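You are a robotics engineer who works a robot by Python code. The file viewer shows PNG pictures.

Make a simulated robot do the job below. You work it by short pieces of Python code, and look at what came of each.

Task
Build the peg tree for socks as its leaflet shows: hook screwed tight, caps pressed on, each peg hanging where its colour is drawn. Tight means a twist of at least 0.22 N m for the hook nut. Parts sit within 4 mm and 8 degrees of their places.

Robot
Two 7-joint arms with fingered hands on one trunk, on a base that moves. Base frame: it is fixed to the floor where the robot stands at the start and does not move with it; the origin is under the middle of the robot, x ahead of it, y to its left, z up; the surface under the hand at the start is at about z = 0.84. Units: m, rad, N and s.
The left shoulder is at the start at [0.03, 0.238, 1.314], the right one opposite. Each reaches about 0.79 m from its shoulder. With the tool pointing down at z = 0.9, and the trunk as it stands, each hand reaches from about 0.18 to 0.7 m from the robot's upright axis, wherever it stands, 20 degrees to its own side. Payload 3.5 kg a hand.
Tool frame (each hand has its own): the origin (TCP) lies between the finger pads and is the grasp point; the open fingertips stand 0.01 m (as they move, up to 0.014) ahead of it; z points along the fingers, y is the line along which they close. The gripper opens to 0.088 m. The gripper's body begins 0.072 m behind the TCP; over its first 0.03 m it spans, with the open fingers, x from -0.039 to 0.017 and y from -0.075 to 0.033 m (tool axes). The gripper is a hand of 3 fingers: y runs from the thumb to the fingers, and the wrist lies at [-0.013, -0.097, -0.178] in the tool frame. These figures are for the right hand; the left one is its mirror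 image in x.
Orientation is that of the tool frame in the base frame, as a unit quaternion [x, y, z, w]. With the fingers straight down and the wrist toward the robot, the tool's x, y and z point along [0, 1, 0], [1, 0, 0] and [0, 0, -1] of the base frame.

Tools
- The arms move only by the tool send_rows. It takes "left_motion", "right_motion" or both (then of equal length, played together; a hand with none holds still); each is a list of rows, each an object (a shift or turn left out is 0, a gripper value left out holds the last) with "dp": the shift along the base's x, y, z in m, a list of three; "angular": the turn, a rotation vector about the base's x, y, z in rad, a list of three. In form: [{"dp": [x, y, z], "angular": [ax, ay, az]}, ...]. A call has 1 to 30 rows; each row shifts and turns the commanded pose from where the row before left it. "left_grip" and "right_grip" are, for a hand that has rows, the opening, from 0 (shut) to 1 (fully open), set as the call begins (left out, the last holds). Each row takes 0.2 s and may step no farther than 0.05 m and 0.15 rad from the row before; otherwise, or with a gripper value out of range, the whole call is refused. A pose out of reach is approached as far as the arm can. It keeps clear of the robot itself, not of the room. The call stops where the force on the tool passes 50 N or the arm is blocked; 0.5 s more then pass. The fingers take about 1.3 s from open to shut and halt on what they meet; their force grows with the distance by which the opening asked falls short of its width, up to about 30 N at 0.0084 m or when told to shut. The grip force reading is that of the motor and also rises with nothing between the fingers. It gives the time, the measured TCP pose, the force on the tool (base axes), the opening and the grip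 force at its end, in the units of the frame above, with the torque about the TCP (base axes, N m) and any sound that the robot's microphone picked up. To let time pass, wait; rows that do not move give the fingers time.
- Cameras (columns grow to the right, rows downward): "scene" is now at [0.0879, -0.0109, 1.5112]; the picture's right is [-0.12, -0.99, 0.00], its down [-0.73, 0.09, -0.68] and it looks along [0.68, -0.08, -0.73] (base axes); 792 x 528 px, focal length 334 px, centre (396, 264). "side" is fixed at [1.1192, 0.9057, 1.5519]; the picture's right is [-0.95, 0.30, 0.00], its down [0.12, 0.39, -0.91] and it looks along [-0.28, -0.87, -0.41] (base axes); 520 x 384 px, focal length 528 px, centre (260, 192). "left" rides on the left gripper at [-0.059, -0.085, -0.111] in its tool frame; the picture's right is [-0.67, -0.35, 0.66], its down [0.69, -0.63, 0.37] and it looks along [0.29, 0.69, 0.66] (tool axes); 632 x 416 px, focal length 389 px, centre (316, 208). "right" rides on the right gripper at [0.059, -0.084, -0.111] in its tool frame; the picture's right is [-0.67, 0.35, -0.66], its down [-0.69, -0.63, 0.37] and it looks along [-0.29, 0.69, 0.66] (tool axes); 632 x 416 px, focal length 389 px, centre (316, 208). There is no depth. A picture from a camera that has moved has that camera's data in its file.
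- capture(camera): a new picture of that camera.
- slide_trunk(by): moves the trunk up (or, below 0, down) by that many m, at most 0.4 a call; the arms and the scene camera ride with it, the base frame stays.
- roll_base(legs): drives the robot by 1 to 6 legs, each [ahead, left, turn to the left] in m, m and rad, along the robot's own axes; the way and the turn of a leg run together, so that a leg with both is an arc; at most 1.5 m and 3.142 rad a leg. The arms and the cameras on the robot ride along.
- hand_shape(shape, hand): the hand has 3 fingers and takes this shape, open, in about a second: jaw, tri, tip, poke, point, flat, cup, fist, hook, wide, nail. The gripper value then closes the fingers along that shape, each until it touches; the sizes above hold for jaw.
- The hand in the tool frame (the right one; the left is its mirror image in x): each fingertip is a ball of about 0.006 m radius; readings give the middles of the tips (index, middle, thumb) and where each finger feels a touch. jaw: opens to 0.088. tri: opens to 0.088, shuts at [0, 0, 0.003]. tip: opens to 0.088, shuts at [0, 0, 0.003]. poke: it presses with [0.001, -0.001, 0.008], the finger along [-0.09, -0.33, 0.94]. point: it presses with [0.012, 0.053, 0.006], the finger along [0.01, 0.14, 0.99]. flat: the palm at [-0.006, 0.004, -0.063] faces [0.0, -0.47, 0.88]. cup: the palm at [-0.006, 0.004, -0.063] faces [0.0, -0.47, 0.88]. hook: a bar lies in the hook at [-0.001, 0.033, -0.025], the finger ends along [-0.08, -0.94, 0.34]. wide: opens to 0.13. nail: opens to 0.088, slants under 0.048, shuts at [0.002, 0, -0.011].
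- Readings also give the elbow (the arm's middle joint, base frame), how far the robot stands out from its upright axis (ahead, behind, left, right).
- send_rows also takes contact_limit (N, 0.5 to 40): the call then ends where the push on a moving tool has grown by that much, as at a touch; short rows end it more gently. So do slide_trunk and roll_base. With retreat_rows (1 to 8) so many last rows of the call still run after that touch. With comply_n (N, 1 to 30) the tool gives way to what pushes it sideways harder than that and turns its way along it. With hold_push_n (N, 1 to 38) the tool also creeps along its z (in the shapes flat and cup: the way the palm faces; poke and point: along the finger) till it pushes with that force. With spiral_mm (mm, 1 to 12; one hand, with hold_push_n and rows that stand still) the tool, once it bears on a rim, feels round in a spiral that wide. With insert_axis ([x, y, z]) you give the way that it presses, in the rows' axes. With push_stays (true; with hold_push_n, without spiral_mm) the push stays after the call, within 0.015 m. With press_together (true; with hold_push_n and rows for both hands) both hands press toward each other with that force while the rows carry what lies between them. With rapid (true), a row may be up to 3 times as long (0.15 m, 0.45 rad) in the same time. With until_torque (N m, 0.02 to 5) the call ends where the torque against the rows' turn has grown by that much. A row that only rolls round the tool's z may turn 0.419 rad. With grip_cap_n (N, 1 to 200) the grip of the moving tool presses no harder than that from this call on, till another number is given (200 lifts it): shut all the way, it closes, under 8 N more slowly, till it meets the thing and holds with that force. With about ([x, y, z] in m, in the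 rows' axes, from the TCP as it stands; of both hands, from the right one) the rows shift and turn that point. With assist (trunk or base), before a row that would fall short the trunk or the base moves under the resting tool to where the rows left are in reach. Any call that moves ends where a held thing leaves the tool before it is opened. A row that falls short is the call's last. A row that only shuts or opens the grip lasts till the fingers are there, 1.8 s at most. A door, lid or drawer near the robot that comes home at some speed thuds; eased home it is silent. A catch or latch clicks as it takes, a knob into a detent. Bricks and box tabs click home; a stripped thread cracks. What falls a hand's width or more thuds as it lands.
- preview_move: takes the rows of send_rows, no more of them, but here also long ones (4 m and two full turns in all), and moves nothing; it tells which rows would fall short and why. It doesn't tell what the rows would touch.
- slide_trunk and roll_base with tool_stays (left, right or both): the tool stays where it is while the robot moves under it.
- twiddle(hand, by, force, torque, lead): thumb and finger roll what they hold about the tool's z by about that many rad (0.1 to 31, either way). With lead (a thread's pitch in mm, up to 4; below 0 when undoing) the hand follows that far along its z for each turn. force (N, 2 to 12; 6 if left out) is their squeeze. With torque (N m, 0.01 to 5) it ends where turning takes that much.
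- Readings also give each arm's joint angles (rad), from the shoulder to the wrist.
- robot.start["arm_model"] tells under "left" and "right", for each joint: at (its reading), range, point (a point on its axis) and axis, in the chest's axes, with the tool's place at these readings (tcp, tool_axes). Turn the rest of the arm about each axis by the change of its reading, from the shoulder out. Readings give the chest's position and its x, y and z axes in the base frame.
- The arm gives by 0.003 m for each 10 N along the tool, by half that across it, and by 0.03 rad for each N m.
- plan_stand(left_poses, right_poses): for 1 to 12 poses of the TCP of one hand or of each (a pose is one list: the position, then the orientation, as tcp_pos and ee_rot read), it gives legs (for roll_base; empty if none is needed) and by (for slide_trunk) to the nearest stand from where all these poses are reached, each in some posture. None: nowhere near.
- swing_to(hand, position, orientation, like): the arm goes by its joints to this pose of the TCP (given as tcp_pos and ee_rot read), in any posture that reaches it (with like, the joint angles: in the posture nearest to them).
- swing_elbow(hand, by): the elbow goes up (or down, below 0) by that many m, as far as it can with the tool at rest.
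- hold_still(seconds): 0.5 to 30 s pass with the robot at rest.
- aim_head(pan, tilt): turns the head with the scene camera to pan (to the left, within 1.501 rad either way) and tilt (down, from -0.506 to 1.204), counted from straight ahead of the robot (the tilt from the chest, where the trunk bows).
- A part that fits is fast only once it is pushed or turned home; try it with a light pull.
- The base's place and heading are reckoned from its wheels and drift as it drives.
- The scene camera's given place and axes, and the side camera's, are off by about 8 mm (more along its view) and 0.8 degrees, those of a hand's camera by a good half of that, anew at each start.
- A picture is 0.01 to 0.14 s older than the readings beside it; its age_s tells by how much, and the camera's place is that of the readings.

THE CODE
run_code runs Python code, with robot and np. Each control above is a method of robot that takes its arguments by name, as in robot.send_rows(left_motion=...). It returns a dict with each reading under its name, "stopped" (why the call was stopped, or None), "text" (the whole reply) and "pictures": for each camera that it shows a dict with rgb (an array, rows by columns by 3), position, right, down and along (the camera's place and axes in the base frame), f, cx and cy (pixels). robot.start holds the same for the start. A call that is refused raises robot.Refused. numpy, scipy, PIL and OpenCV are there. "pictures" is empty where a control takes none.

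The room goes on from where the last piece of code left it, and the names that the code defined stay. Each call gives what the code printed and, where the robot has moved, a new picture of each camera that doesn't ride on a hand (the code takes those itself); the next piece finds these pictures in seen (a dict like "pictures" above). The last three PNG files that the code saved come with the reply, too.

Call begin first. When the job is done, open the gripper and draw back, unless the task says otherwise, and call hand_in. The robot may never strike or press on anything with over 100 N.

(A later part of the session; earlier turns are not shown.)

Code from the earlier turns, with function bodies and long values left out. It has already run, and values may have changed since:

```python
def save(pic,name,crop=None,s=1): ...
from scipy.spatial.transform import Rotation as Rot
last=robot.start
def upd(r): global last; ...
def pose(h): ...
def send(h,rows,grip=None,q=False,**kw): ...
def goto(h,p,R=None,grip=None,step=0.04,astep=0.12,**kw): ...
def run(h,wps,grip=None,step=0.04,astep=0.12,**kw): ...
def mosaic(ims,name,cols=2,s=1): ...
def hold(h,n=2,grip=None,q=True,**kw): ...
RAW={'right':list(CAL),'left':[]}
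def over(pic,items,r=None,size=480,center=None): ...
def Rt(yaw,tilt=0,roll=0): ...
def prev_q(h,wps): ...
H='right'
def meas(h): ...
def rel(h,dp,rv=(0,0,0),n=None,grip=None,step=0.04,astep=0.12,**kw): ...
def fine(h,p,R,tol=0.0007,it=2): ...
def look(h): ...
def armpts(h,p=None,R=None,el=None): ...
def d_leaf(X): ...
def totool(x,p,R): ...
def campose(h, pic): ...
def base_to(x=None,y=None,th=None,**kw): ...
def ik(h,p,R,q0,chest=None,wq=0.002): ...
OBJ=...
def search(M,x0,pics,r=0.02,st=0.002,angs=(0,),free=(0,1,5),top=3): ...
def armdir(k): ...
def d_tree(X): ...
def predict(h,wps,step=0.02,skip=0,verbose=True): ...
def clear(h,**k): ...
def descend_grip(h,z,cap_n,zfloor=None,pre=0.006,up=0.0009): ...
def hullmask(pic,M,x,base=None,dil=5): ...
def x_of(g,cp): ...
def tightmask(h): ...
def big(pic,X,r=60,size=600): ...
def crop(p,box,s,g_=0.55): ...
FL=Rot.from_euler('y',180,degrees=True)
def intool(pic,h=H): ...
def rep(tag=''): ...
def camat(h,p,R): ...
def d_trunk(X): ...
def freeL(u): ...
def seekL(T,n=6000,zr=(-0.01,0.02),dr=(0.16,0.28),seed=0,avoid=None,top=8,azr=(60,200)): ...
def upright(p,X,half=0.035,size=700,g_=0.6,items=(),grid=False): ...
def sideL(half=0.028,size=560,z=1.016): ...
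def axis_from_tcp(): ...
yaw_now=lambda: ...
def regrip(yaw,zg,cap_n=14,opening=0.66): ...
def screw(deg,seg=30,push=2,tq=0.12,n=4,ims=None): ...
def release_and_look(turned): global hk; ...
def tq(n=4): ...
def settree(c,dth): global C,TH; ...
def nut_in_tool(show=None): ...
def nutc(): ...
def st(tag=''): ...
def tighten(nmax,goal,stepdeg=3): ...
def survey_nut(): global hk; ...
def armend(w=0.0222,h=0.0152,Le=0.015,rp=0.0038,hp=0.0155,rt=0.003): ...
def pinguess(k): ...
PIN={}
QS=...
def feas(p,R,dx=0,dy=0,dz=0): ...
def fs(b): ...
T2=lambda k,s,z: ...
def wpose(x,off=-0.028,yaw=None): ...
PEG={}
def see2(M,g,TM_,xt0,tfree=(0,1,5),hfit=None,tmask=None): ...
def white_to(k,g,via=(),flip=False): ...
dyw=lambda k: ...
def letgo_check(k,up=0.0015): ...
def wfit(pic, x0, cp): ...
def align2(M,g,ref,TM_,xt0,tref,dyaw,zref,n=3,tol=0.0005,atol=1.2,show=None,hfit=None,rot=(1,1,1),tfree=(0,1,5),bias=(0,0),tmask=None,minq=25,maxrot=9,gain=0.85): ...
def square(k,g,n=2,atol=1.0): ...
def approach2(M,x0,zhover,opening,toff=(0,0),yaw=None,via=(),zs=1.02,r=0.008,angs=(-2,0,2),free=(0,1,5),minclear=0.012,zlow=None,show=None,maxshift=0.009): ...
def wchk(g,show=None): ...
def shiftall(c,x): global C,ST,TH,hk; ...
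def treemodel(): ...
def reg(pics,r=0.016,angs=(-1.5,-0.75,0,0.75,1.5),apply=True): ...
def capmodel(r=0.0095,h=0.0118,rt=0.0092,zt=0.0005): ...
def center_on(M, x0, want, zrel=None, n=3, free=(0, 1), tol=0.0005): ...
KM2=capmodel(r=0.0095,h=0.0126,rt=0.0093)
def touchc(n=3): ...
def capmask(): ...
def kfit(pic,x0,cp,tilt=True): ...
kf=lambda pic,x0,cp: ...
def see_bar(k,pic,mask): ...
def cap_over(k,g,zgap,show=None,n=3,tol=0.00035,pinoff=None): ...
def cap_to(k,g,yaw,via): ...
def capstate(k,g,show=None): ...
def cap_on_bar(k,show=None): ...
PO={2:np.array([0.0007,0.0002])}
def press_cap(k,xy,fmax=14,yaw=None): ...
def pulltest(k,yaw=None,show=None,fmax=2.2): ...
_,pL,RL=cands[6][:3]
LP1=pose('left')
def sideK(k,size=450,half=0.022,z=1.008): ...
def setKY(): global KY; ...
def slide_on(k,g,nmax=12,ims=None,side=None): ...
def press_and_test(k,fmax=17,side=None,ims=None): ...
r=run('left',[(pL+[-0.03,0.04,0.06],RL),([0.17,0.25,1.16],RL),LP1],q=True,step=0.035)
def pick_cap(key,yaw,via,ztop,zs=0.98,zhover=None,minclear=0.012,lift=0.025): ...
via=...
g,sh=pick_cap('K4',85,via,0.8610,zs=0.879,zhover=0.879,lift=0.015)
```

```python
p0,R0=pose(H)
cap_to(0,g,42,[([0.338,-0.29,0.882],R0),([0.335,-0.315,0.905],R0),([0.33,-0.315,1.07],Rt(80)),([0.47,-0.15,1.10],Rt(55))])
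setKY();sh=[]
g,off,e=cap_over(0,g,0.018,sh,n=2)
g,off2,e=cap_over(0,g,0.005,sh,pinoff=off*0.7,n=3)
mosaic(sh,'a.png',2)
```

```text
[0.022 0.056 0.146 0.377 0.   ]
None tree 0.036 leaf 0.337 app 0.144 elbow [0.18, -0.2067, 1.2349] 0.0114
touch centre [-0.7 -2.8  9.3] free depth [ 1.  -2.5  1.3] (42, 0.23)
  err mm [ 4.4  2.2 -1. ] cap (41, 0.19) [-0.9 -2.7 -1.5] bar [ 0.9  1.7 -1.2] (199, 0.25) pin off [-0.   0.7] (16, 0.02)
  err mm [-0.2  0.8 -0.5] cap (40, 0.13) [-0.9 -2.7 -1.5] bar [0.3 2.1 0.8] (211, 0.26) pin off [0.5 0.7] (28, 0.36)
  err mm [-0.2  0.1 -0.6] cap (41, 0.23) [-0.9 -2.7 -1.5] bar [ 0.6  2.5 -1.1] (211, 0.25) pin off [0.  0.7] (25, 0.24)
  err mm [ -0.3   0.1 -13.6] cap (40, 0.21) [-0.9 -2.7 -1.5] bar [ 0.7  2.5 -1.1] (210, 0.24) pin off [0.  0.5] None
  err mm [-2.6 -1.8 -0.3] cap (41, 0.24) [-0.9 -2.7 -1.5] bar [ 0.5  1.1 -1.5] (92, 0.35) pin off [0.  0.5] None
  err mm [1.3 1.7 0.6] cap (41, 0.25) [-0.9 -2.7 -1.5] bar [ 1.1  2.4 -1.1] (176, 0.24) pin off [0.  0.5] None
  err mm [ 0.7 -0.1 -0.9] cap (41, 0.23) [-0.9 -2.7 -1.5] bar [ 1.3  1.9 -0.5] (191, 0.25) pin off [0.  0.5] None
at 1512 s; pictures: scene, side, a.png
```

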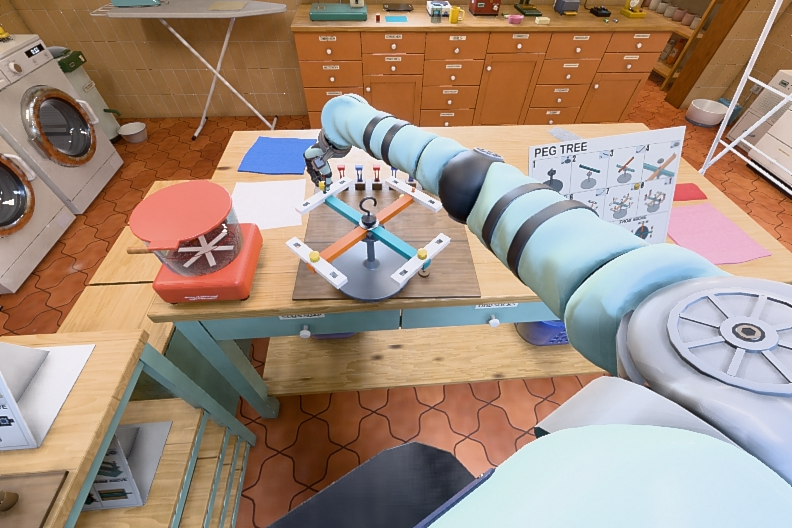

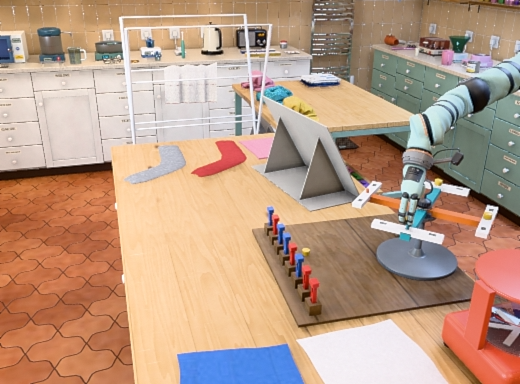

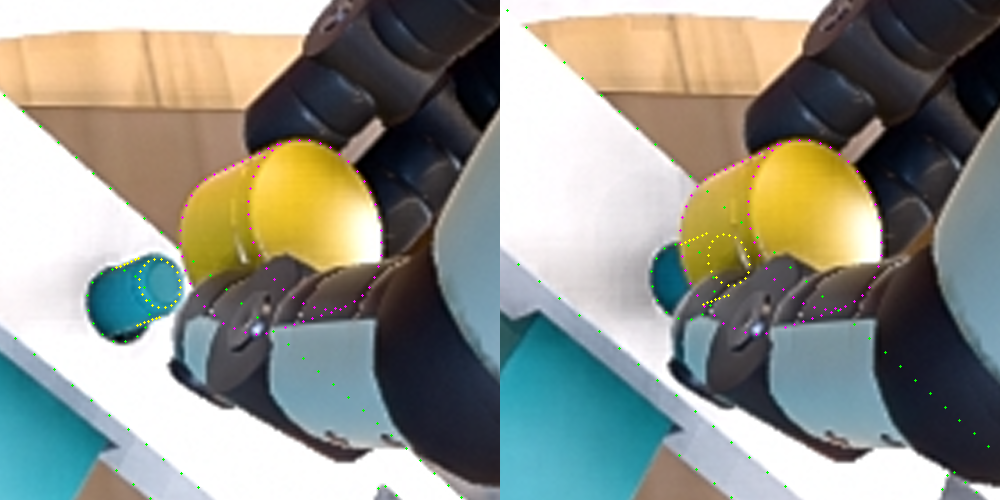

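```python
OBJ['B0'][:2]+=[0.0009,0.0021];PIN[0][:2]+=[0.0005,0.0015]
rel(H,[0.0005,0,-0.001],q=True)
g,d=slide_on(0,g,nmax=13)
pic=look(H);save(big(pic,x_of(g,campose(H,pic))[:3],r=70,size=500),'a.png')
```

```text
cap rel. bar mm [ 0.1  0.5 11.3] in hand [-0.9 -2.7 -1.5] tilt [-1.3  0.2] (41, 0.25) (183, 0.25) F [0.84, 0.14, 0.02] w 0.0114
  cap rel. bar mm [ 0.3  0.4 10.5] in hand [-0.9 -2.7 -1.5] tilt [-1.5 -0.1] (41, 0.23) (183, 0.25) F [-0.31, -0.02, -0.29] w 0.0114
  cap rel. bar mm [0.3 0.4 9. ] in hand [-0.9 -2.7 -1.5] tilt [-1.5  0.2] (41, 0.26) (176, 0.26) F [0.3, 0.09, -0.05] w 0.0114
  cap rel. bar mm [0.8 1.  8.2] in hand [-0.9 -2.7 -1.5] tilt [-1.9 -0.2] (41, 0.24) (179, 0.25) F [-0.16, -0.14, -0.14] w 0.0114
  cap rel. bar mm [1.  1.  6.5] in hand [-0.9 -2.7 -1.5] tilt [-1.4  0.1] (41, 0.25) (173, 0.25) F [0.19, -0.01, 0.38] w 0.0114
  cap rel. bar mm [0.1 0.5 5. ] in hand [-0.9 -2.7 -1.6] tilt [-1.  -0.1] (40, 0.22) (169, 0.24) F [-0.04, 0.13, -0.36] w 0.0114
  cap rel. bar mm [-0.3  0.4  4.7] in hand [-0.8 -2.7 -1.9] tilt [-0.4 -0.7] (40, 0.01) (168, 0.25) F [0.76, 0.79, -0.27] w 0.0114
  cap rel. bar mm [0.1 1.1 3.5] in hand [-0.9 -2.7 -1.6] tilt [-1.2 -0.3] (41, 0.21) (170, 0.24) F [0.28, -0.33, -0.15] w 0.0114
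  cap rel. bar mm [0.2 1.2 2. ] in hand [-0.9 -2.7 -1.6] tilt [-1.6 -0.1] (41, 0.21) (171, 0.25) F [-0.35, 0.52, -0.28] w 0.0114
  cap rel. bar mm [1.4 1.4 0.2] in hand [-0.9 -2.7 -1.6] tilt [-1.2 -0.5] (46, 0.25) (150, 0.27) F [-0.16, 0.05, 0.49] w 0.0115
  cap rel. bar mm [1.1 1.  0.5] in hand [-1.1 -2.7 -1.7] tilt [ 0.4 -0.3] (45, 0.22) (167, 0.24) F [0.33, -0.76, 2.67] w 0.0103
at 1524 s; pictures: scene, side, a.png
```

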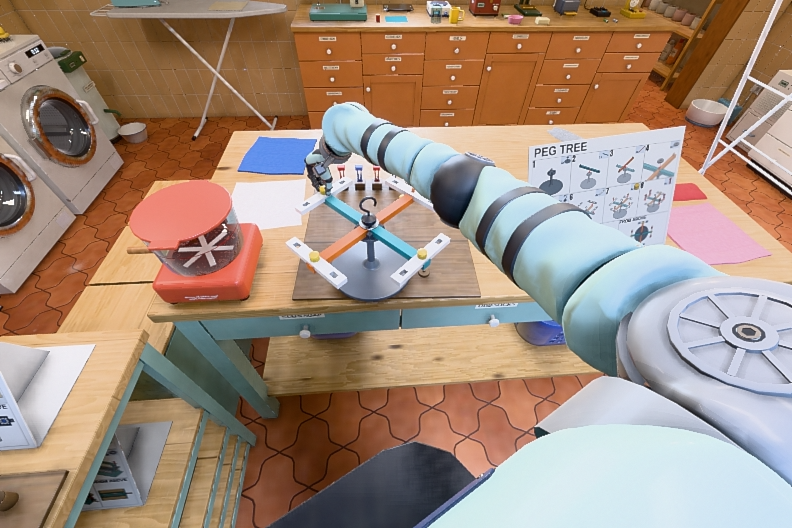

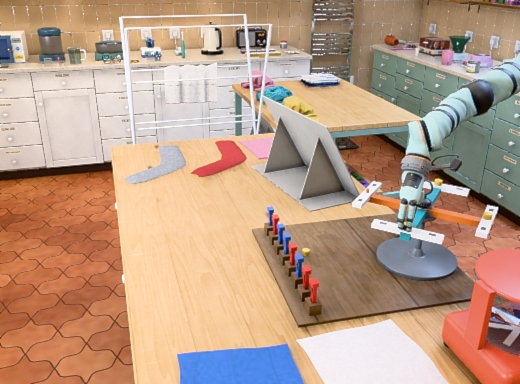

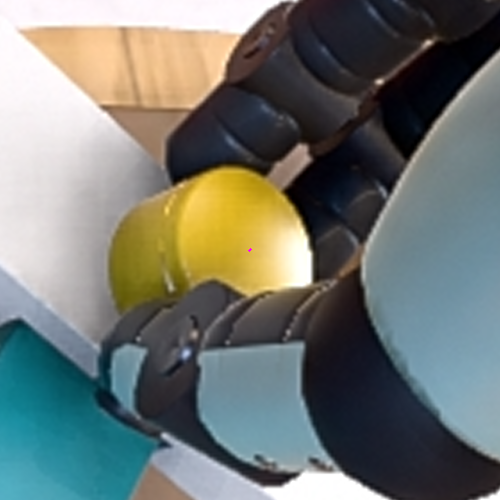

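```python
rel(H,[0,0,0.0008],q=True);hold(H,4,0.42);rel(H,[0,0,0.02],step=0.008,q=True)
ims=[];press_and_test(0,ims=ims);mosaic(ims,'a.png',1)
```

```text
cap at [0.4835 0.038  1.0158] (36, 0.15)
press [(1.0267, 3.8), (1.0273, 3.81), (1.0274, 5.43), (1.0265, 7.38), (1.0272, 8.88), (1.0273, 10.89), (1.0275, 13.42), (1.0268, 13.46), (1.0267, 15.37), (1.0268, 17.03)] [0.74, -0.64, 17.02]
   in tool [-2.9 -0.1 14.3] (53, 0.24)
   in tool [-1.4  0.6 15. ] (57, 0.24)
pull: hand up 1.8 mm, cap slid in the fingers 1.7 mm, forces [[0.69, 0.51, 0.4], [0.6, -0.24, -1.54], [0.96, -0.46, -2.82]]
at 1566 s; pictures: scene, side, a.png
```

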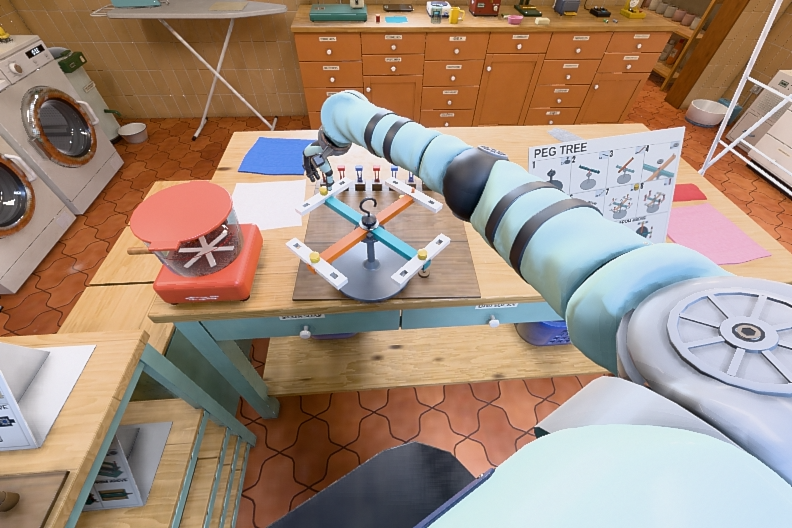

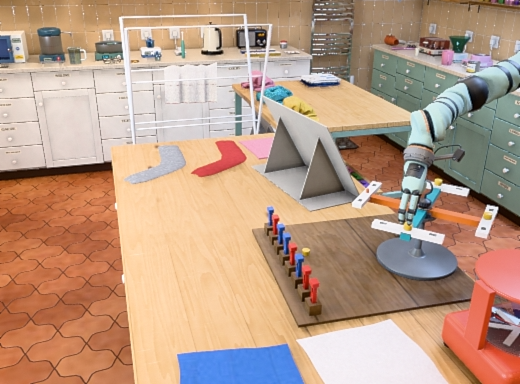

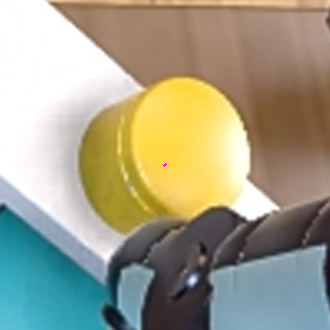

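```python
p=np.r_[OBJ['B2'][:2]+PO[2],1.036]
wps=[([*pose(H)[0][:2],1.10],None),([0.45,-0.16,1.11],Rt(42)),(p+[0,0,0.05],Rt(42)),(p,Rt(42))]
res_=predict(H,wps,verbose=False);print(res_.min(0).round(3),prev_q(H,wps).split('\n')[0])
run(H,wps,q=True)
ims=[];press_and_test(2,ims=ims);mosaic(ims,'a.png',1)
```

```text
[0.033 0.227 0.146 0.33  0.   ] every row is in reach
cap at [ 0.2695 -0.1569  1.0158] (75, 0.2)
press [(1.0265, 2.91), (1.0265, 5.33)] [6.49, 5.17, 4.69]
   in tool [-1.9  1.8 15.8] (74, 0.21)
   in tool [ 0.1 -1.2 15.1] (74, 0.24)
pull: hand up 3.0 mm, cap slid in the fingers 4.5 mm, forces [[0.84, 0.36, -0.64], [0.45, 0.01, -0.79], [0.97, 0.31, -1.12], [0.86, -0.06, -0.44], [1.06, -0.04, -0.6]]
at 1617 s; pictures: scene, side, a.png
```

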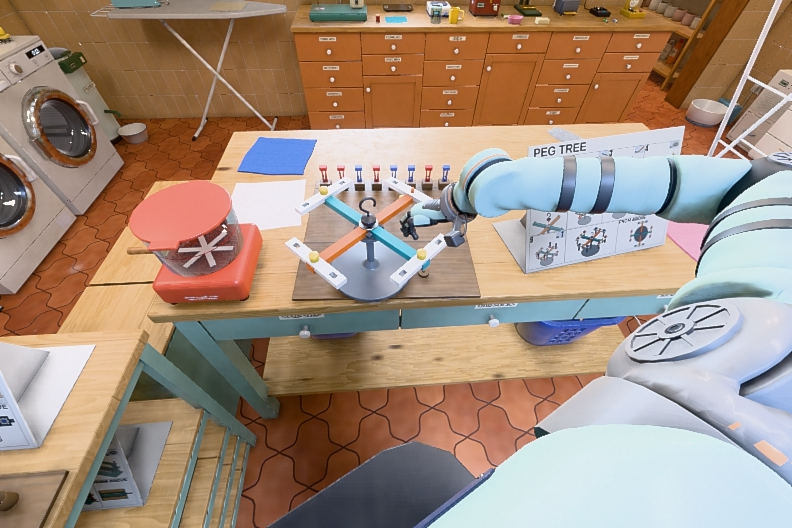

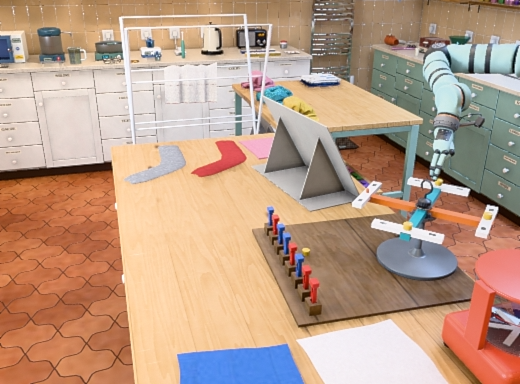

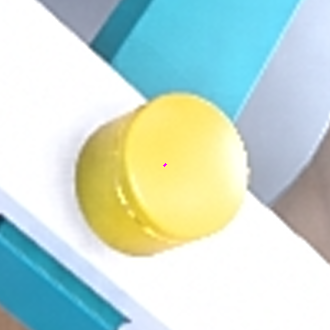

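```python
pic=look(H);x,q=search(KM2,np.r_[OBJ['B2'][:2],1.0158,0,0,0],[dict(pic,mask=tightmask(H))],r=0.004,st=0.002,free=(0,1));print('cap at',x[:3],q)
xb,qb=see_bar(2,pic,hullmask(pic,KM2,x,dil=5));print('bar',((xb-OBJ['B2'])[:3]*1000).round(1),np.degrees(xb[5]-OBJ['B2'][5]).round(1),qb)
rel(H,[0,0,0.02],step=0.01,q=True);r=upd(robot.hand_shape(shape='poke',hand=H));hold(H,3);print(last['right_fingertips'])
R=pose(H)[1];p=np.r_[x[:2],1.0345]-R.apply([0.0012,0.003,0])
goto(H,p,R,q=True,step=0.008);fine(H,p,R);ps=[look(H)];print(last['right_fingertips'])
r=rel(H,[0,0,-0.014],step=0.001,q=True,contact_limit=2);ps.append(look(H));rep();print(last['right_fingertips'],last.get('right_touch'))
mosaic([crop(p_,(210,180,390,340),3,0.7) for p_ in ps],'a.png',2)
```

```text
cap at [ 0.2693 -0.1586  1.0158] (74, 0.24)
bar [-0.2 -1.6 -0.9] -0.5 (205, 0.24)
[[0.0018, 0.0012, 0.0027], [-0.008, -0.0035, -0.0388], [0.0046, -0.0027, -0.0343]]
[[0.0018, 0.0012, 0.0027], [-0.008, -0.0035, -0.0388], [0.0046, -0.0027, -0.0343]]
 [ 0.2685 -0.1603  1.0273] F [-0.22, 0.08, 0.35] T [-0.01, 0.0, 0.0] w 0.0002  
[[0.0021, -0.0008, 0.0021], [-0.008, -0.0035, -0.0388], [0.0046, -0.0027, -0.0343]] None
at 1628 s; pictures: scene, side, a.png
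```

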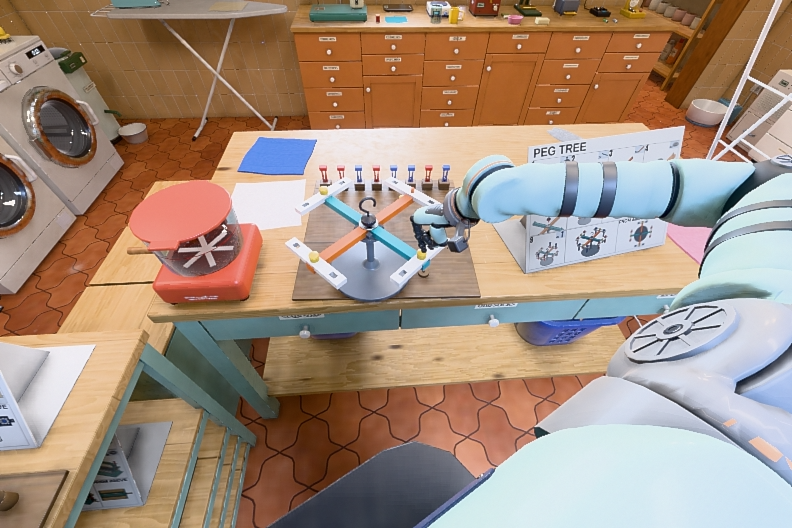

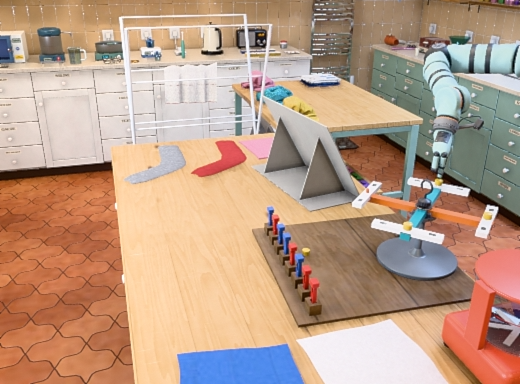

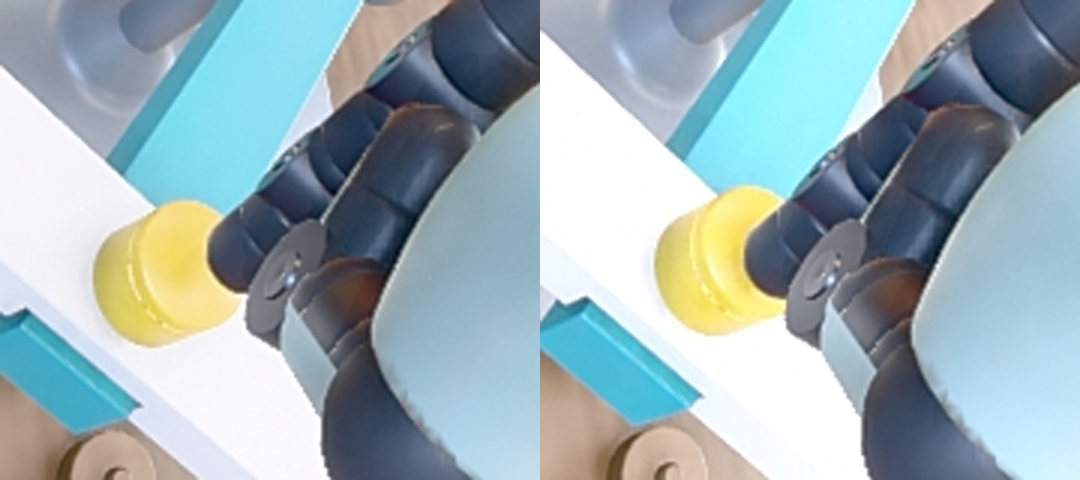

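```python
for i in range(16):
    r=send(H,[{'dp':[0,0,-0.0008]},{'dp':[0,0,0]},{'dp':[0,0,0]}],q=True);F=r.get('right_mean force',r['right_force']);print(r['right_tcp_pos'],F,r['right_fingertips'][0],r.get('sound',''))
    if F[2]>17 or r['stopped'] or np.hypot(F[0],F[1])>6: break
pp=look(H)
rel(H,[0,0,0.012],step=0.003,q=True);rel(H,[0,0,0.022],step=0.01,q=True)
upd(robot.hand_shape(shape='jaw',hand=H));hold(H,5,0.42)
p=np.r_[x[:2],1.03]-R.apply([-0.001,0,0]);goto(H,p,R,q=True,step=0.01)
x=center_on(KM2,x,[-0.001,-0.0003],n=3,tol=0.0007)
r=rel(H,[0,0,1.014-meas(H)[0][2]],step=0.002,q=True,contact_limit=2)
if r['stopped']: rel(H,[0,0,0.001],q=True)
for i in range(4):
    r=hold(H,1,0.0,grip_cap_n=7)
    if r[H+'_gripper_force']>4: break
hold(H,3);rep();print(last['right_gripper_force'],last['right_touch'])
for i in range(5):
    r=send(H,[{'dp':[0,0,0.0006]},{'dp':[0,0,0]},{'dp':[0,0,0]},{'dp':[0,0,0]}],q=True);print(r['right_mean force'])
    if r['right_mean force'][2]<-1.8: break
rel(H,[0,0,-0.0006*(i+1)],q=True,n=2);hold(H,4,0.42);rel(H,[0,0,0.02],step=0.008,q=True)
sh=[crop(pp,(210,180,390,340),2.5,0.7)];cap_on_bar(2,sh);mosaic(sh,'a.png',2);OBJ['C2']=x
```

```text
[0.2685, -0.1602, 1.0273] [0.12, -0.06, -0.05] [0.0021, -0.0008, 0.0021] 
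[0.2686, -0.16, 1.0275] [0.13, -0.17, 1.8] [0.0016, 0.0005, 0.0026] 
[0.2662, -0.1599, 1.0287] [0.17, -0.84, 3.86] [0.0015, 0.0015, 0.0027] 
[0.2663, -0.1595, 1.0286] [0.95, -0.19, 4.9] [0.0015, 0.0015, 0.0027] 
[0.2666, -0.1594, 1.0283] [0.91, 0.4, 5.53] [0.0011, 0.0008, 0.0028] 
[0.2681, -0.159, 1.0274] [1.56, 0.02, 8.69] [0.0028, 0.0002, 0.0018] 
[0.2681, -0.1588, 1.0275] [0.82, -0.26, 10.37] [0.0028, 0.0002, 0.0018] 
[0.268, -0.1587, 1.027] [0.92, -0.52, 12.31] [0.0022, -0.0011, 0.0013] 
[0.2676, -0.1586, 1.0273] [0.92, -1.29, 15.13] [0.0017, 0.0004, 0.0024] 
[0.2668, -0.1602, 1.0269] [0.24, -0.71, 15.35] [0.0019, 0.0001, 0.0027] 
[0.2668, -0.1604, 1.0268] [-0.21, 0.02, 16.55] [0.0019, 0.0001, 0.0027] 
[0.2664, -0.1603, 1.0267] [0.2, -1.2, 18.95] [0.0019, 0.0001, 0.0027] 
   in tool [ 0.4  0.1 12.7] (70, 0.23)
   in tool [-0.9  1.1 14.3] (67, 0.23)
   in tool [-0.1 -0.8 13.5] (65, 0.23)
 [ 0.2683 -0.1551  1.0141] F [-1.33, 0.16, -0.15] T [0.06, -0.02, 0.04] w 0.0097  
6.4 [[0.003, 0.0078, 0.0028], [-0.0054, 0.0073, 0.0032], [0.0005, -0.01, 0.002]]
[-1.63, -0.46, 0.07]
[-1.67, -0.12, -1.01]
[-0.73, 1.29, -2.22]
  cap bottom rel. bar mm [0.1  0.27 1.16] (60, 0.23) (138, 0.19)
at 1657 s; pictures: scene, side, a.png
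```

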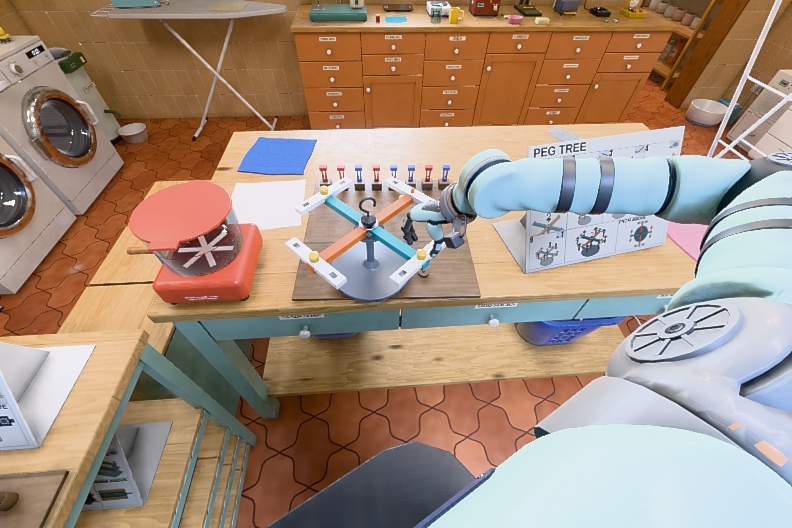

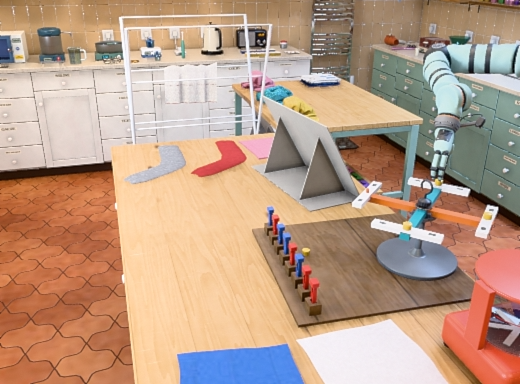

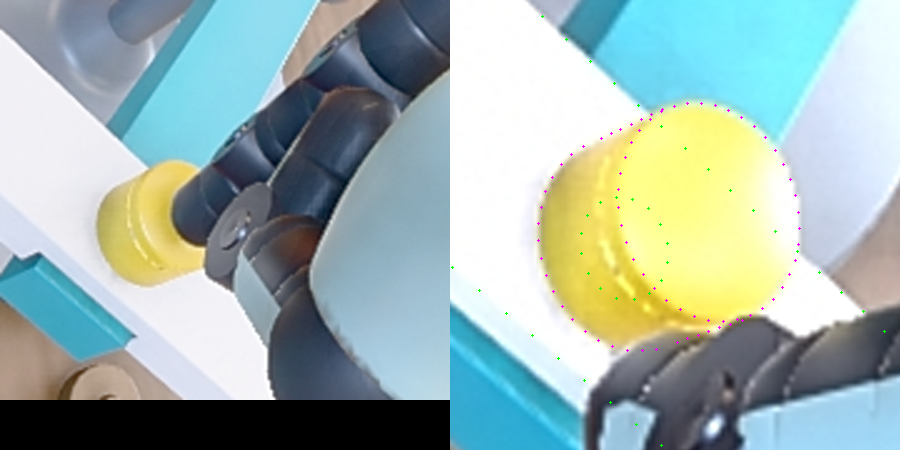

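```python
cp0,cR0=np.array(last['chest position']),np.array(last['chest axes']).T
bx,by,bt=last['robot x, y, heading'];print(cp0,last['trunk travel left (down, up)'],bx,by,bt,last['left_elbow'])
def feas2(p,R,x,y,th,z):
    Rz_=Rot.from_euler('z',th).as_matrix();ch=(np.array([x-0.003,y-0.003,z]),Rz_);best=None
    for q0 in QS:
        q,e,m,el=ik(H,np.array(p,float),R,q0,ch,wq=0.001)
        if e<0.002 and (best is None or m>best[0]): best=(m,q,el)
    return best
SL=lambda k,s,z:np.r_[OBJ['B%d'%k][:2]+s*0.055*armdir(k+1)[:2],z]
tasks={'K3':([0.636,-0.166,0.86],Rt(70)),'pg0':([*PEG[0][:2],0.924],Rt(-4)),'pg0hi':([*PEG[0][:2],1.02],Rt(-4)),'pg3':([*PEG[3][:2],0.924],Rt(-4)),'pg7':([*PEG[7][:2],0.924],Rt(-4)),'pg7hi':([*PEG[7][:2],1.11],Rt(-4))}
for k in(0,1,3):
    for s in(1,-1): tasks['s%d%s'%(k,'+' if s>0 else '-')]=(SL(k,s,1.10),Rt(42 if k==0 else 132))
print(' '*26,' '.join('%6s'%k for k in tasks))
for cfg in[(-0.09,-0.05,0.44,1.21),(-0.09,-0.05,0.7,1.21),(-0.09,-0.05,0.95,1.21),(-0.09,0.02,0.7,1.21),(-0.09,0.02,0.95,1.24),(-0.06,0.02,0.7,1.24),(-0.06,-0.02,0.7,1.21),(-0.04,0.0,0.6,1.24),(-0.04,0.04,0.6,1.26)]:
    print('%-26s'%str(cfg),' '.join('%6s'%fs(feas2(p,R,*cfg)) for p,R in tasks.values()))
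for yw in(50,70,90,110):
    p=np.array([0.636,-0.166,0.86]);print(yw,[round(min(d_tree(c+[0,0,dz])-r for c,r in armpts(H,p,Rt(yw),np.array([0.4,-0.4,1.2]))[:7]),3) for dz in(0,0.03,0.06,0.1,0.14)])
```

```text
[-0.2611 -0.0632  1.2894] [-0.366, 0.089] -0.2375 -0.0525 0.441 [-0.3179, 0.471, 1.3698]
                               K3    pg0  pg0hi    pg3    pg7  pg7hi    s0+    s0-    s1+    s1-    s3+    s3-
(-0.09, -0.05, 0.44, 1.21)   0.36    --     --    0.59   0.89   0.99   0.73   0.85   0.35   0.46   0.02    -- 
(-0.09, -0.05, 0.7, 1.21)    0.90   0.42   0.65   1.11   1.15   1.16   0.46   0.60   0.13   0.44    --     -- 
(-0.09, -0.05, 0.95, 1.21)   1.07   1.01   1.11   1.13   0.77   0.91   0.28   0.45   0.02   0.32    --     -- 
(-0.09, 0.02, 0.7, 1.21)     0.78   0.82   0.94   1.17   1.00   1.06   0.33   0.54   0.03   0.32    --     -- 
(-0.09, 0.02, 0.95, 1.24)    0.84   1.12   1.23   1.09   0.71   0.96   0.17   0.40    --    0.23    --     -- 
(-0.06, 0.02, 0.7, 1.24)     0.94   1.00   1.15   1.19   1.04   1.08   0.21   0.41    --    0.29    --     -- 
(-0.06, -0.02, 0.7, 1.21)    1.09   0.94   1.05   1.16   1.08   0.99   0.30   0.45    --    0.37    --     -- 
(-0.04, 0.0, 0.6, 1.24)      1.03   0.91   1.07   1.18   1.19   1.10   0.26   0.41    --    0.35    --    0.02
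(-0.04, 0.04, 0.6, 1.26)     0.90   0.99   1.16   1.20   1.13   1.18   0.19   0.38    --    0.26    --    0.02
50 [np.float64(0.014), np.float64(0.013), np.float64(0.024), np.float64(0.052), np.float64(0.08)]
70 [np.float64(0.049), np.float64(0.051), np.float64(0.058), np.float64(0.078), np.float64(0.087)]
90 [np.float64(0.088), np.float64(0.076), np.float64(0.069), np.float64(0.071), np.float64(0.076)]
110 [np.float64(0.081), np.float64(0.067), np.float64(0.059), np.float64(0.061), np.float64(0.064)]
at 1657 s; pictures: none, as the robot has not moved
```

```python
tasks={}
for k in(0,1,2,3):
    for s in(1,-1):
        for yw in((42,) if k in(0,2) else (132,-48)): tasks['%d%s%d'%(k,'+' if s>0 else '-',yw)]=(k,s,yw)
print(' '*26,' '.join('%9s'%k for k in tasks))
for cfg in[(-0.10,-0.03,0.75,1.22),(-0.10,-0.03,0.75,1.30),(-0.10,-0.03,0.75,1.37),(-0.24,-0.05,0.44,1.30),(-0.24,-0.05,0.44,1.36),(-0.27,-0.05,0.44,1.33),(-0.30,-0.03,0.75,1.35)]:
    print('%-26s'%str(cfg),' '.join('%4s/%4s'%(fs(feas2(SL(k,s,1.10),Rt(yw),*cfg)),fs(feas2(SL(k,s,1.012),Rt(yw),*cfg))) for k,s,yw in tasks.values()))
```

```text
0+42      0-42     1+132     1+-48     1-132     1--48      2+42      2-42     3+132     3+-48     3-132     3--48
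(-0.1, -0.03, 0.75, 1.22)  0.41/0.41 0.58/0.58 0.08/0.08  -- / --  0.41/0.49  -- / --   -- / --   -- / --   -- /0.10 0.11/0.09  -- /0.02 0.14/0.05
(-0.1, -0.03, 0.75, 1.3)   0.41/0.48 0.58/0.64 0.08/0.17  -- / --  0.49/0.57  -- / --   -- / --   -- / --  0.09/0.35 0.10/0.15 0.02/0.27 0.06/0.02
(-0.1, -0.03, 0.75, 1.37)  0.46/0.61 0.63/0.77 0.15/0.31  -- /0.13 0.55/0.69  -- /0.13  -- /0.07  -- / --  0.22/0.56 0.11/0.27 0.27/0.41  -- /0.37
(-0.24, -0.05, 0.44, 1.3)  1.02/0.91 0.62/0.38 0.52/0.74 0.02/0.07 0.51/0.67 0.09/0.27 0.44/0.51 0.15/0.24  -- / --  0.80/0.65  -- / --  0.49/0.63
(-0.24, -0.05, 0.44, 1.36) 0.96/0.73 0.50/ --  0.67/0.86 0.03/0.18 0.66/0.47 0.20/0.21 0.48/0.61 0.20/0.35  -- / --  0.72/0.30  -- / --  0.56/0.67
(-0.27, -0.05, 0.44, 1.33) 0.74/0.47  -- / --  0.60/0.77 0.02/0.15 0.47/ --  0.27/0.28 0.58/0.68 0.28/0.39  -- / --  0.18/ --   -- / --  0.65/0.76
(-0.3, -0.03, 0.75, 1.35)  1.14/0.97 0.65/0.18 0.51/0.67 0.02/0.30 0.61/0.81 0.32/0.43 0.55/0.66 0.22/0.36  -- / --  0.84/0.59  -- / --  0.67/0.72
at 1657 s; pictures: none, as the robot has not moved
```

```python
run(H,[([*pose(H)[0][:2],1.10],None),([0.30,-0.26,1.17],Rt(20))],q=True);print(clear(H))
base_to(th=0.75)
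base_to(-0.10,-0.03)
print(pose(H)[0],last['chest position'],last['stands out'],last['left_elbow'],clear(H))
upd(robot.aim_head(pan=-0.85,tilt=0.85))
ps=[]
for p_,y in(([0.42,-0.10,1.14],60),([0.40,-0.07,1.14],15)):
    t=prev_q(H,[(p_,Rt(y))])
    if 'fall short' in t: print(t);continue
    goto(H,p_,Rt(y),q=True);ps.append(look(H))
mosaic(reg(ps),'a.png',2)
```

```text
tree 0.162 leaf 0.231 app 0.466 elbow [0.0181, -0.5065, 1.4053]
base [-0.2433, -0.0512, 0.736] None [-0.1165, 0.4051, 1.2236] [0.3383, -0.0879, 1.1709]
base [-0.0988, -0.0316, 0.737] None [0.0315, 0.4232, 1.2225] [0.4851, -0.0704, 1.1686]
[ 0.4851 -0.0704  1.1686] [-0.1102, -0.0466, 1.291] [0.46, 0.253, 0.571, 0.595] [-0.3259, 0.446, 1.3709] tree 0.137 leaf 0.312 app 0.290 elbow [0.283, -0.3893, 1.4102]
registered: shift mm [-1.3 -4. ] turn -0.35 (976, 0.42)
at 1667 s; pictures: scene, side, a.png
```

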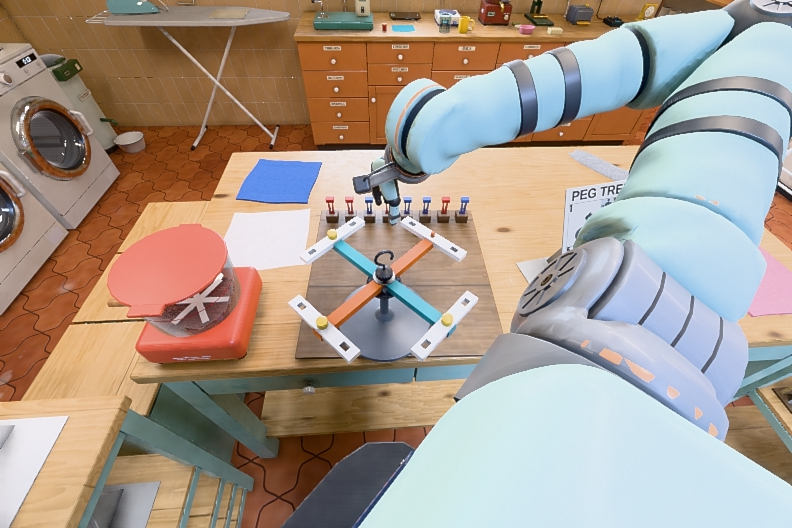

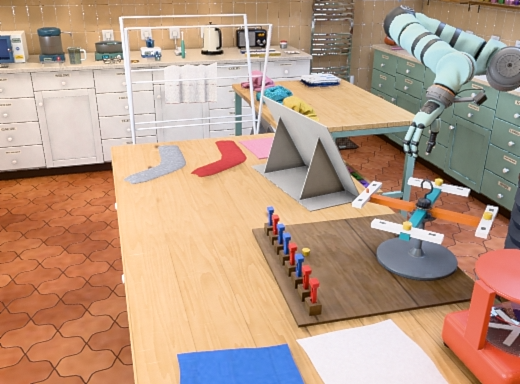

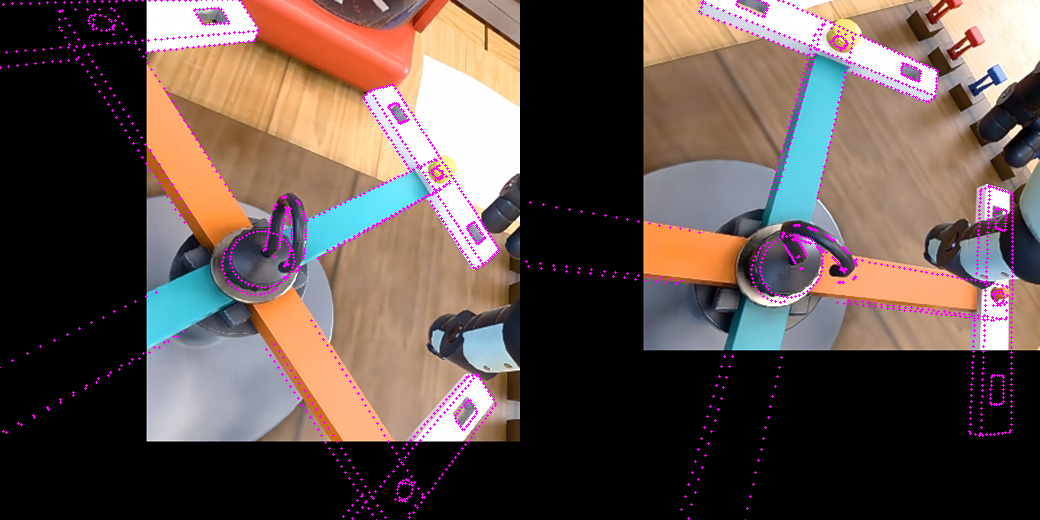

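```python
goto(H,[0.56,-0.17,1.17],Rt(30),q=True)
r=upd(robot.slide_trunk(by=-0.06));print(r['stopped'],last['right_tcp_pos'],last['left_tcp_pos'],last['chest position'],clear(H))
g,sh=pick_cap('K3',80,[([0.62,-0.17,1.07],Rt(70))],0.8610)
mosaic(sh+[RAW[H][-1]],'a.png',3);print(clear(H))
```

```text
None [0.5594, -0.1693, 1.111] [0.0286, 0.4239, 1.1634] [-0.1064, -0.0405, 1.2318] tree 0.116 leaf 0.225 app 0.378 elbow [0.2583, -0.3795, 1.3903]
predicted [0.067 0.1   0.371 0.123 0.   ]
seen [ 0.6355 -0.1714  0.861 ] 0.0 (55, 0.21) shift mm [ 1.9 -0.1] tree 0.069 leaf 0.092 app 0.371 elbow [0.3514, -0.3219, 1.1572]
again [ 0.6348 -0.1716  0.861 ] 0.0 (63, 0.23)
   in tool [-2.1  0.4 15.7] (58, 0.24)
   in tool [-0.7  0.1 15.7] (61, 0.23)
   in tool [-0.7  0.1 15.7] (61, 0.16)
down at 0.8587 touch
right pos [ 0.6353 -0.1699  0.8615] rpy [ 0.1  0.2 80.2] F [0.6, 0.3, 0.3] T [0.04, 0.01, 0.05] w 0.0145 gf 4.3 stop None
[[0.0034, 0.0088, 0.0018], [-0.0064, 0.0065, 0.0024], [-0.0006, -0.0093, 0.0003]]
cap in hand [ 1.7 -2.7 -3.6] [-3.2 -2.2] (42, 0.4) [[0.0027, 0.0085, 0.0028], [-0.0065, 0.0062, 0.0024], [-0.0007, -0.009, 0.002]] 0.0116
tree 0.070 leaf 0.098 app 0.371 elbow [0.356, -0.3077, 1.1448]
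at 1687 s; pictures: scene, side, a.png
```

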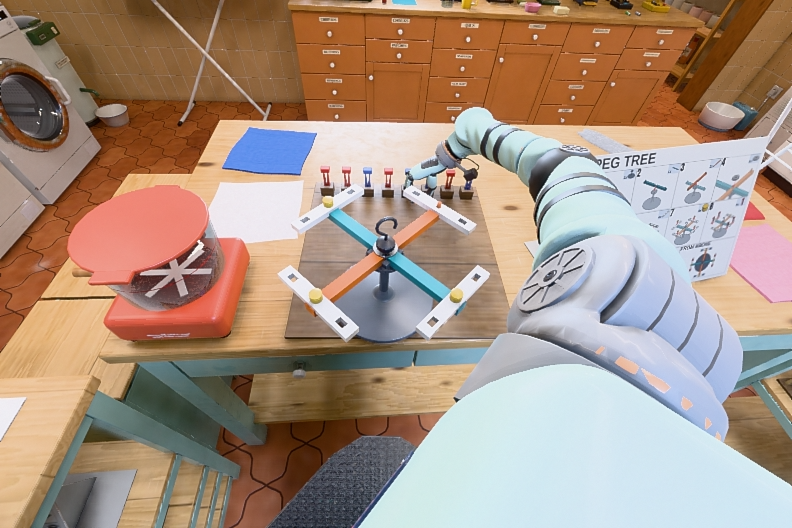

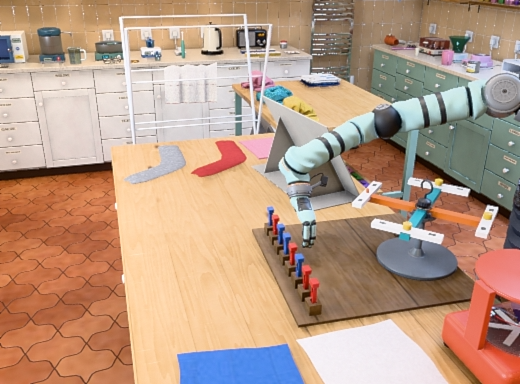

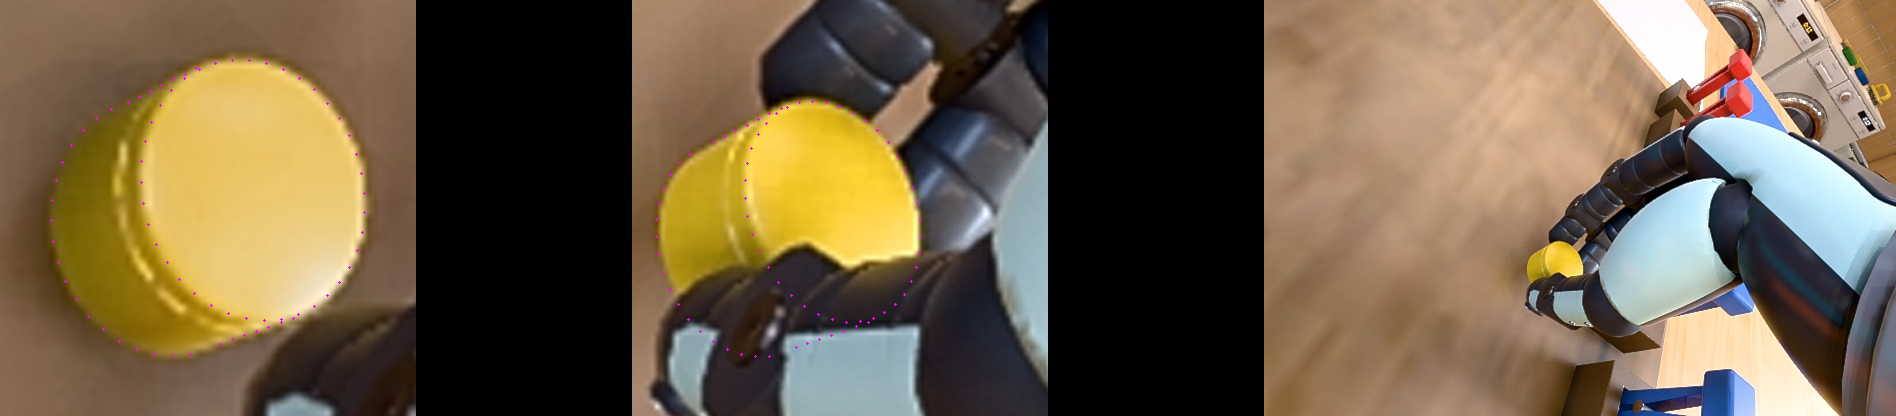

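```python
KY=0.0;g=(np.array([-0.0003,0,-0.0005]),FL.inv())
p0,R0=pose(H)
cap_to(3,g,-5,[([p0[0]-0.005,p0[1],0.99],R0),([0.61,-0.17,1.08],Rt(60)),([0.55,-0.17,1.08],Rt(10))])
setKY();sh=[]
g,off,e=cap_over(3,g,0.018,sh,n=2)
g,off2,e=cap_over(3,g,0.005,sh,pinoff=off*0.7,n=3)
mosaic(sh,'a.png',2)
```

```text
[0.031 0.096 0.301 0.02  0.   ]
None tree 0.030 leaf 0.210 app 0.301 elbow [0.2585, -0.3496, 1.4185] 0.0094
touch centre [0.  0.2 9.3] free depth [0.1 0.8 0.3] (41, 0.09)
  err mm [1.6 1.9 2.3] cap (40, 0.04) [ 0.   0.4 -0.7] bar [ 1.   2.3 -2.4] (177, 0.04) pin off [ 0.3 -0.3] (25, 0.02)
  err mm [ 0.9 -0.2  0.2] cap (41, 0.19) [ 0.3  0.4 -0.6] bar [-0.5  1.7 -1. ] (172, 0.17) pin off [ 0.3 -0.1] (16, 0.12)
  err mm [-1.   0.2  0.7] cap (42, 0.2) [ 0.   0.4 -0.4] bar [-0.4  1.7 -1.3] (172, 0.04) pin off [ 0.4 -0.3] (23, 0.2)
  err mm [ -0.7   0.1 -13. ] cap (43, 0.16) [ 0.   0.4 -0.4] bar [-0.1  1.5 -1.8] (174, 0.21) pin off [ 0.2 -0.2] None
  err mm [-0.8  0.9  0.7] cap (38, 0.25) [ 0.1  0.4 -0.3] bar [-0.1  1.7 -1.6] (161, 0.03) pin off [ 0.2 -0.2] None
  err mm [0.1 0.2 0.2] cap (37, 0.27) [ 0.1  0.4 -0.3] bar [-0.5  2.9  0. ] (160, 0.03) pin off [ 0.2 -0.2] None
at 1699 s; pictures: scene, side, a.png
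```

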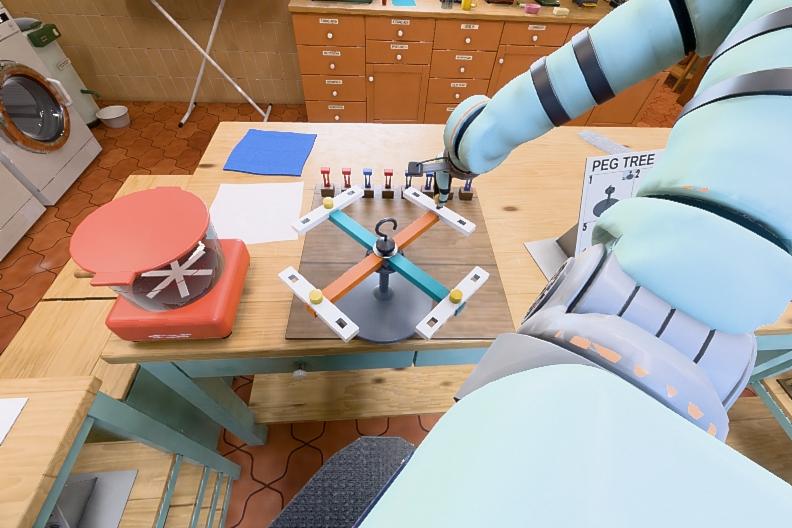

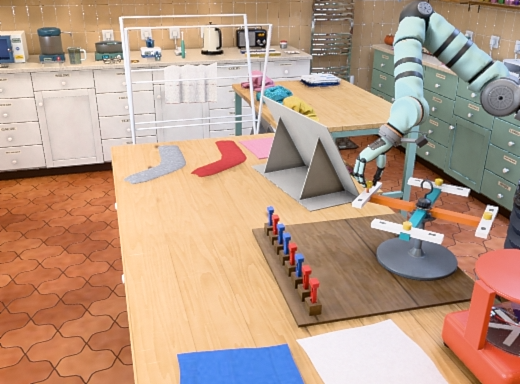

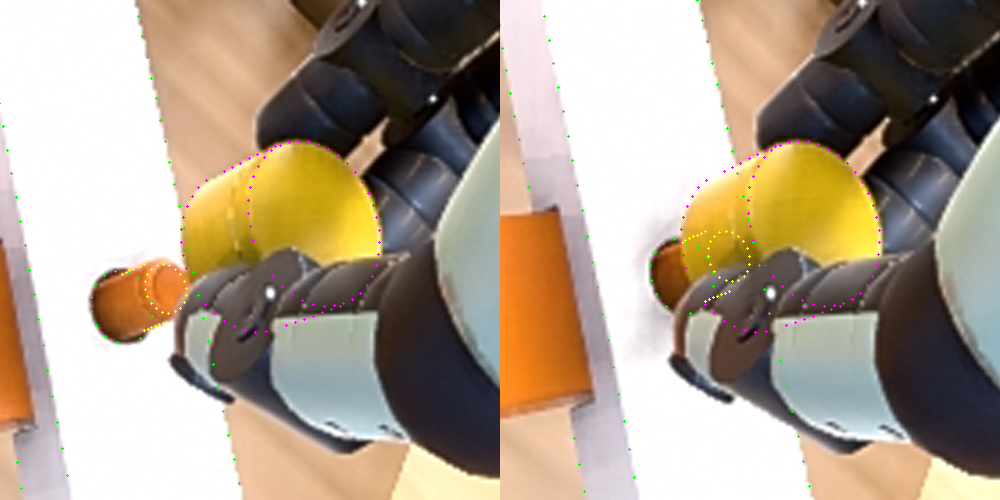

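```python
OBJ['B3'][:3]+=[-0.0002,0.0019,-0.0013]
rel(H,[0,0,-0.001],q=True)
g,d=slide_on(3,g,nmax=13)
ims=[];pic=look(H);ims.append(big(pic,x_of(g,campose(H,pic))[:3],r=70,size=330))
if d[2]<2.2:
    rel(H,[0,0,0.0008],q=True);hold(H,4,0.42);rel(H,[0,0,0.02],step=0.008,q=True)
    press_and_test(3,ims=ims)
mosaic(ims,'a.png',2)
```

```text
cap rel. bar mm [-0.2 -0.5 12. ] in hand [ 0.1  0.4 -0.4] tilt [-3.1 -4.3] (37, 0.23) (163, 0.2) F [0.51, -0.09, -0.51] w 0.0109
  cap rel. bar mm [-0.3 -0.4 11.7] in hand [-0.1  0.4 -0.8] tilt [-4.8 -4.7] (40, 0.3) (162, 0.03) F [0.38, 0.35, -0.32] w 0.012
  cap rel. bar mm [ 0.2  0.4 10.5] in hand [ 0.4  0.4 -1. ] tilt [-4.6 -5.6] (34, 0.28) (155, 0.22) F [0.46, 0.03, -0.02] w 0.012
  cap rel. bar mm [0.7 0.4 9.5] in hand [ 0.3  0.4 -1.5] tilt [-2.7 -3.6] (38, 0.29) (154, 0.02) F [0.6, -0.58, 0.96] w 0.0115
  cap rel. bar mm [ 0.9 -0.5  7.4] in hand [-0.1  0.4 -1. ] tilt [-1.2  0.5] (43, 0.17) (153, 0.23) F [0.51, -0.47, -0.06] w 0.0116
  cap rel. bar mm [0.5 0.1 7. ] in hand [ 0.1  0.4 -1.8] tilt [-1.7 -2.9] (41, 0.22) (153, 0.02) F [1.41, -1.06, 0.11] w 0.0117
  cap rel. bar mm [ 1.3 -0.4  5.7] in hand [-0.2  0.4 -1.3] tilt [-1.4  0.6] (41, 0.14) (151, 0.21) F [0.02, -0.31, -0.23] w 0.0113
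  cap rel. bar mm [ 1.2 -0.5  3.6] in hand [-0.2  0.4 -1.4] tilt [-1.1  0.7] (40, 0.17) (152, 0.05) F [0.01, -0.05, -0.12] w 0.0113
  cap rel. bar mm [ 1.1 -0.1  3.4] in hand [-0.3  0.4 -1.4] tilt [-1.5 -0.2] (40, 0.04) (152, 0.04) F [0.16, -0.67, 0.15] w 0.0113
  cap rel. bar mm [ 1.1 -0.1  2.1] in hand [-0.1  0.4 -1.3] tilt [-2.  -3.2] (40, 0.14) (149, 0.03) F [-0.04, -0.39, 0.45] w 0.0112
  cap rel. bar mm [ 1.1 -0.5  1.4] in hand [ 0.1  0.4 -1.6] tilt [-2.9 -2.3] (40, 0.23) (152, 0.02) F [-0.2, 0.19, -0.06] w 0.0119
  cap rel. bar mm [ 1.1 -1.3  0. ] in hand [-0.1  0.4 -1.4] tilt [ 0.3 -1.2] (42, 0.19) (149, 0.19) F [0.5, -0.1, 1.33] w 0.0132
cap at [ 0.4706 -0.1724  1.0158] (60, 0.25)
press [(1.0282, 3.21), (1.0258, 4.13), (1.0254, 1.73), (1.0256, 4.7), (1.0273, 6.72), (1.0272, 9.74), (1.0267, 11.42), (1.0267, 14.09), (1.0267, 14.06), (1.0266, 16.46), (1.0266, 19.53)] [-6.23, 1.22, 19.09]
   in tool [ 0.3  2.7 12.9] (70, 0.24)
   in tool [-1.3  1.2 14.6] (59, 0.44)
pull: hand up 1.2 mm, cap slid in the fingers 1.2 mm, forces [[0.2, 0.69, -0.07], [-1.66, -0.43, -2.33]]
at 1753 s; pictures: scene, side, a.png
```

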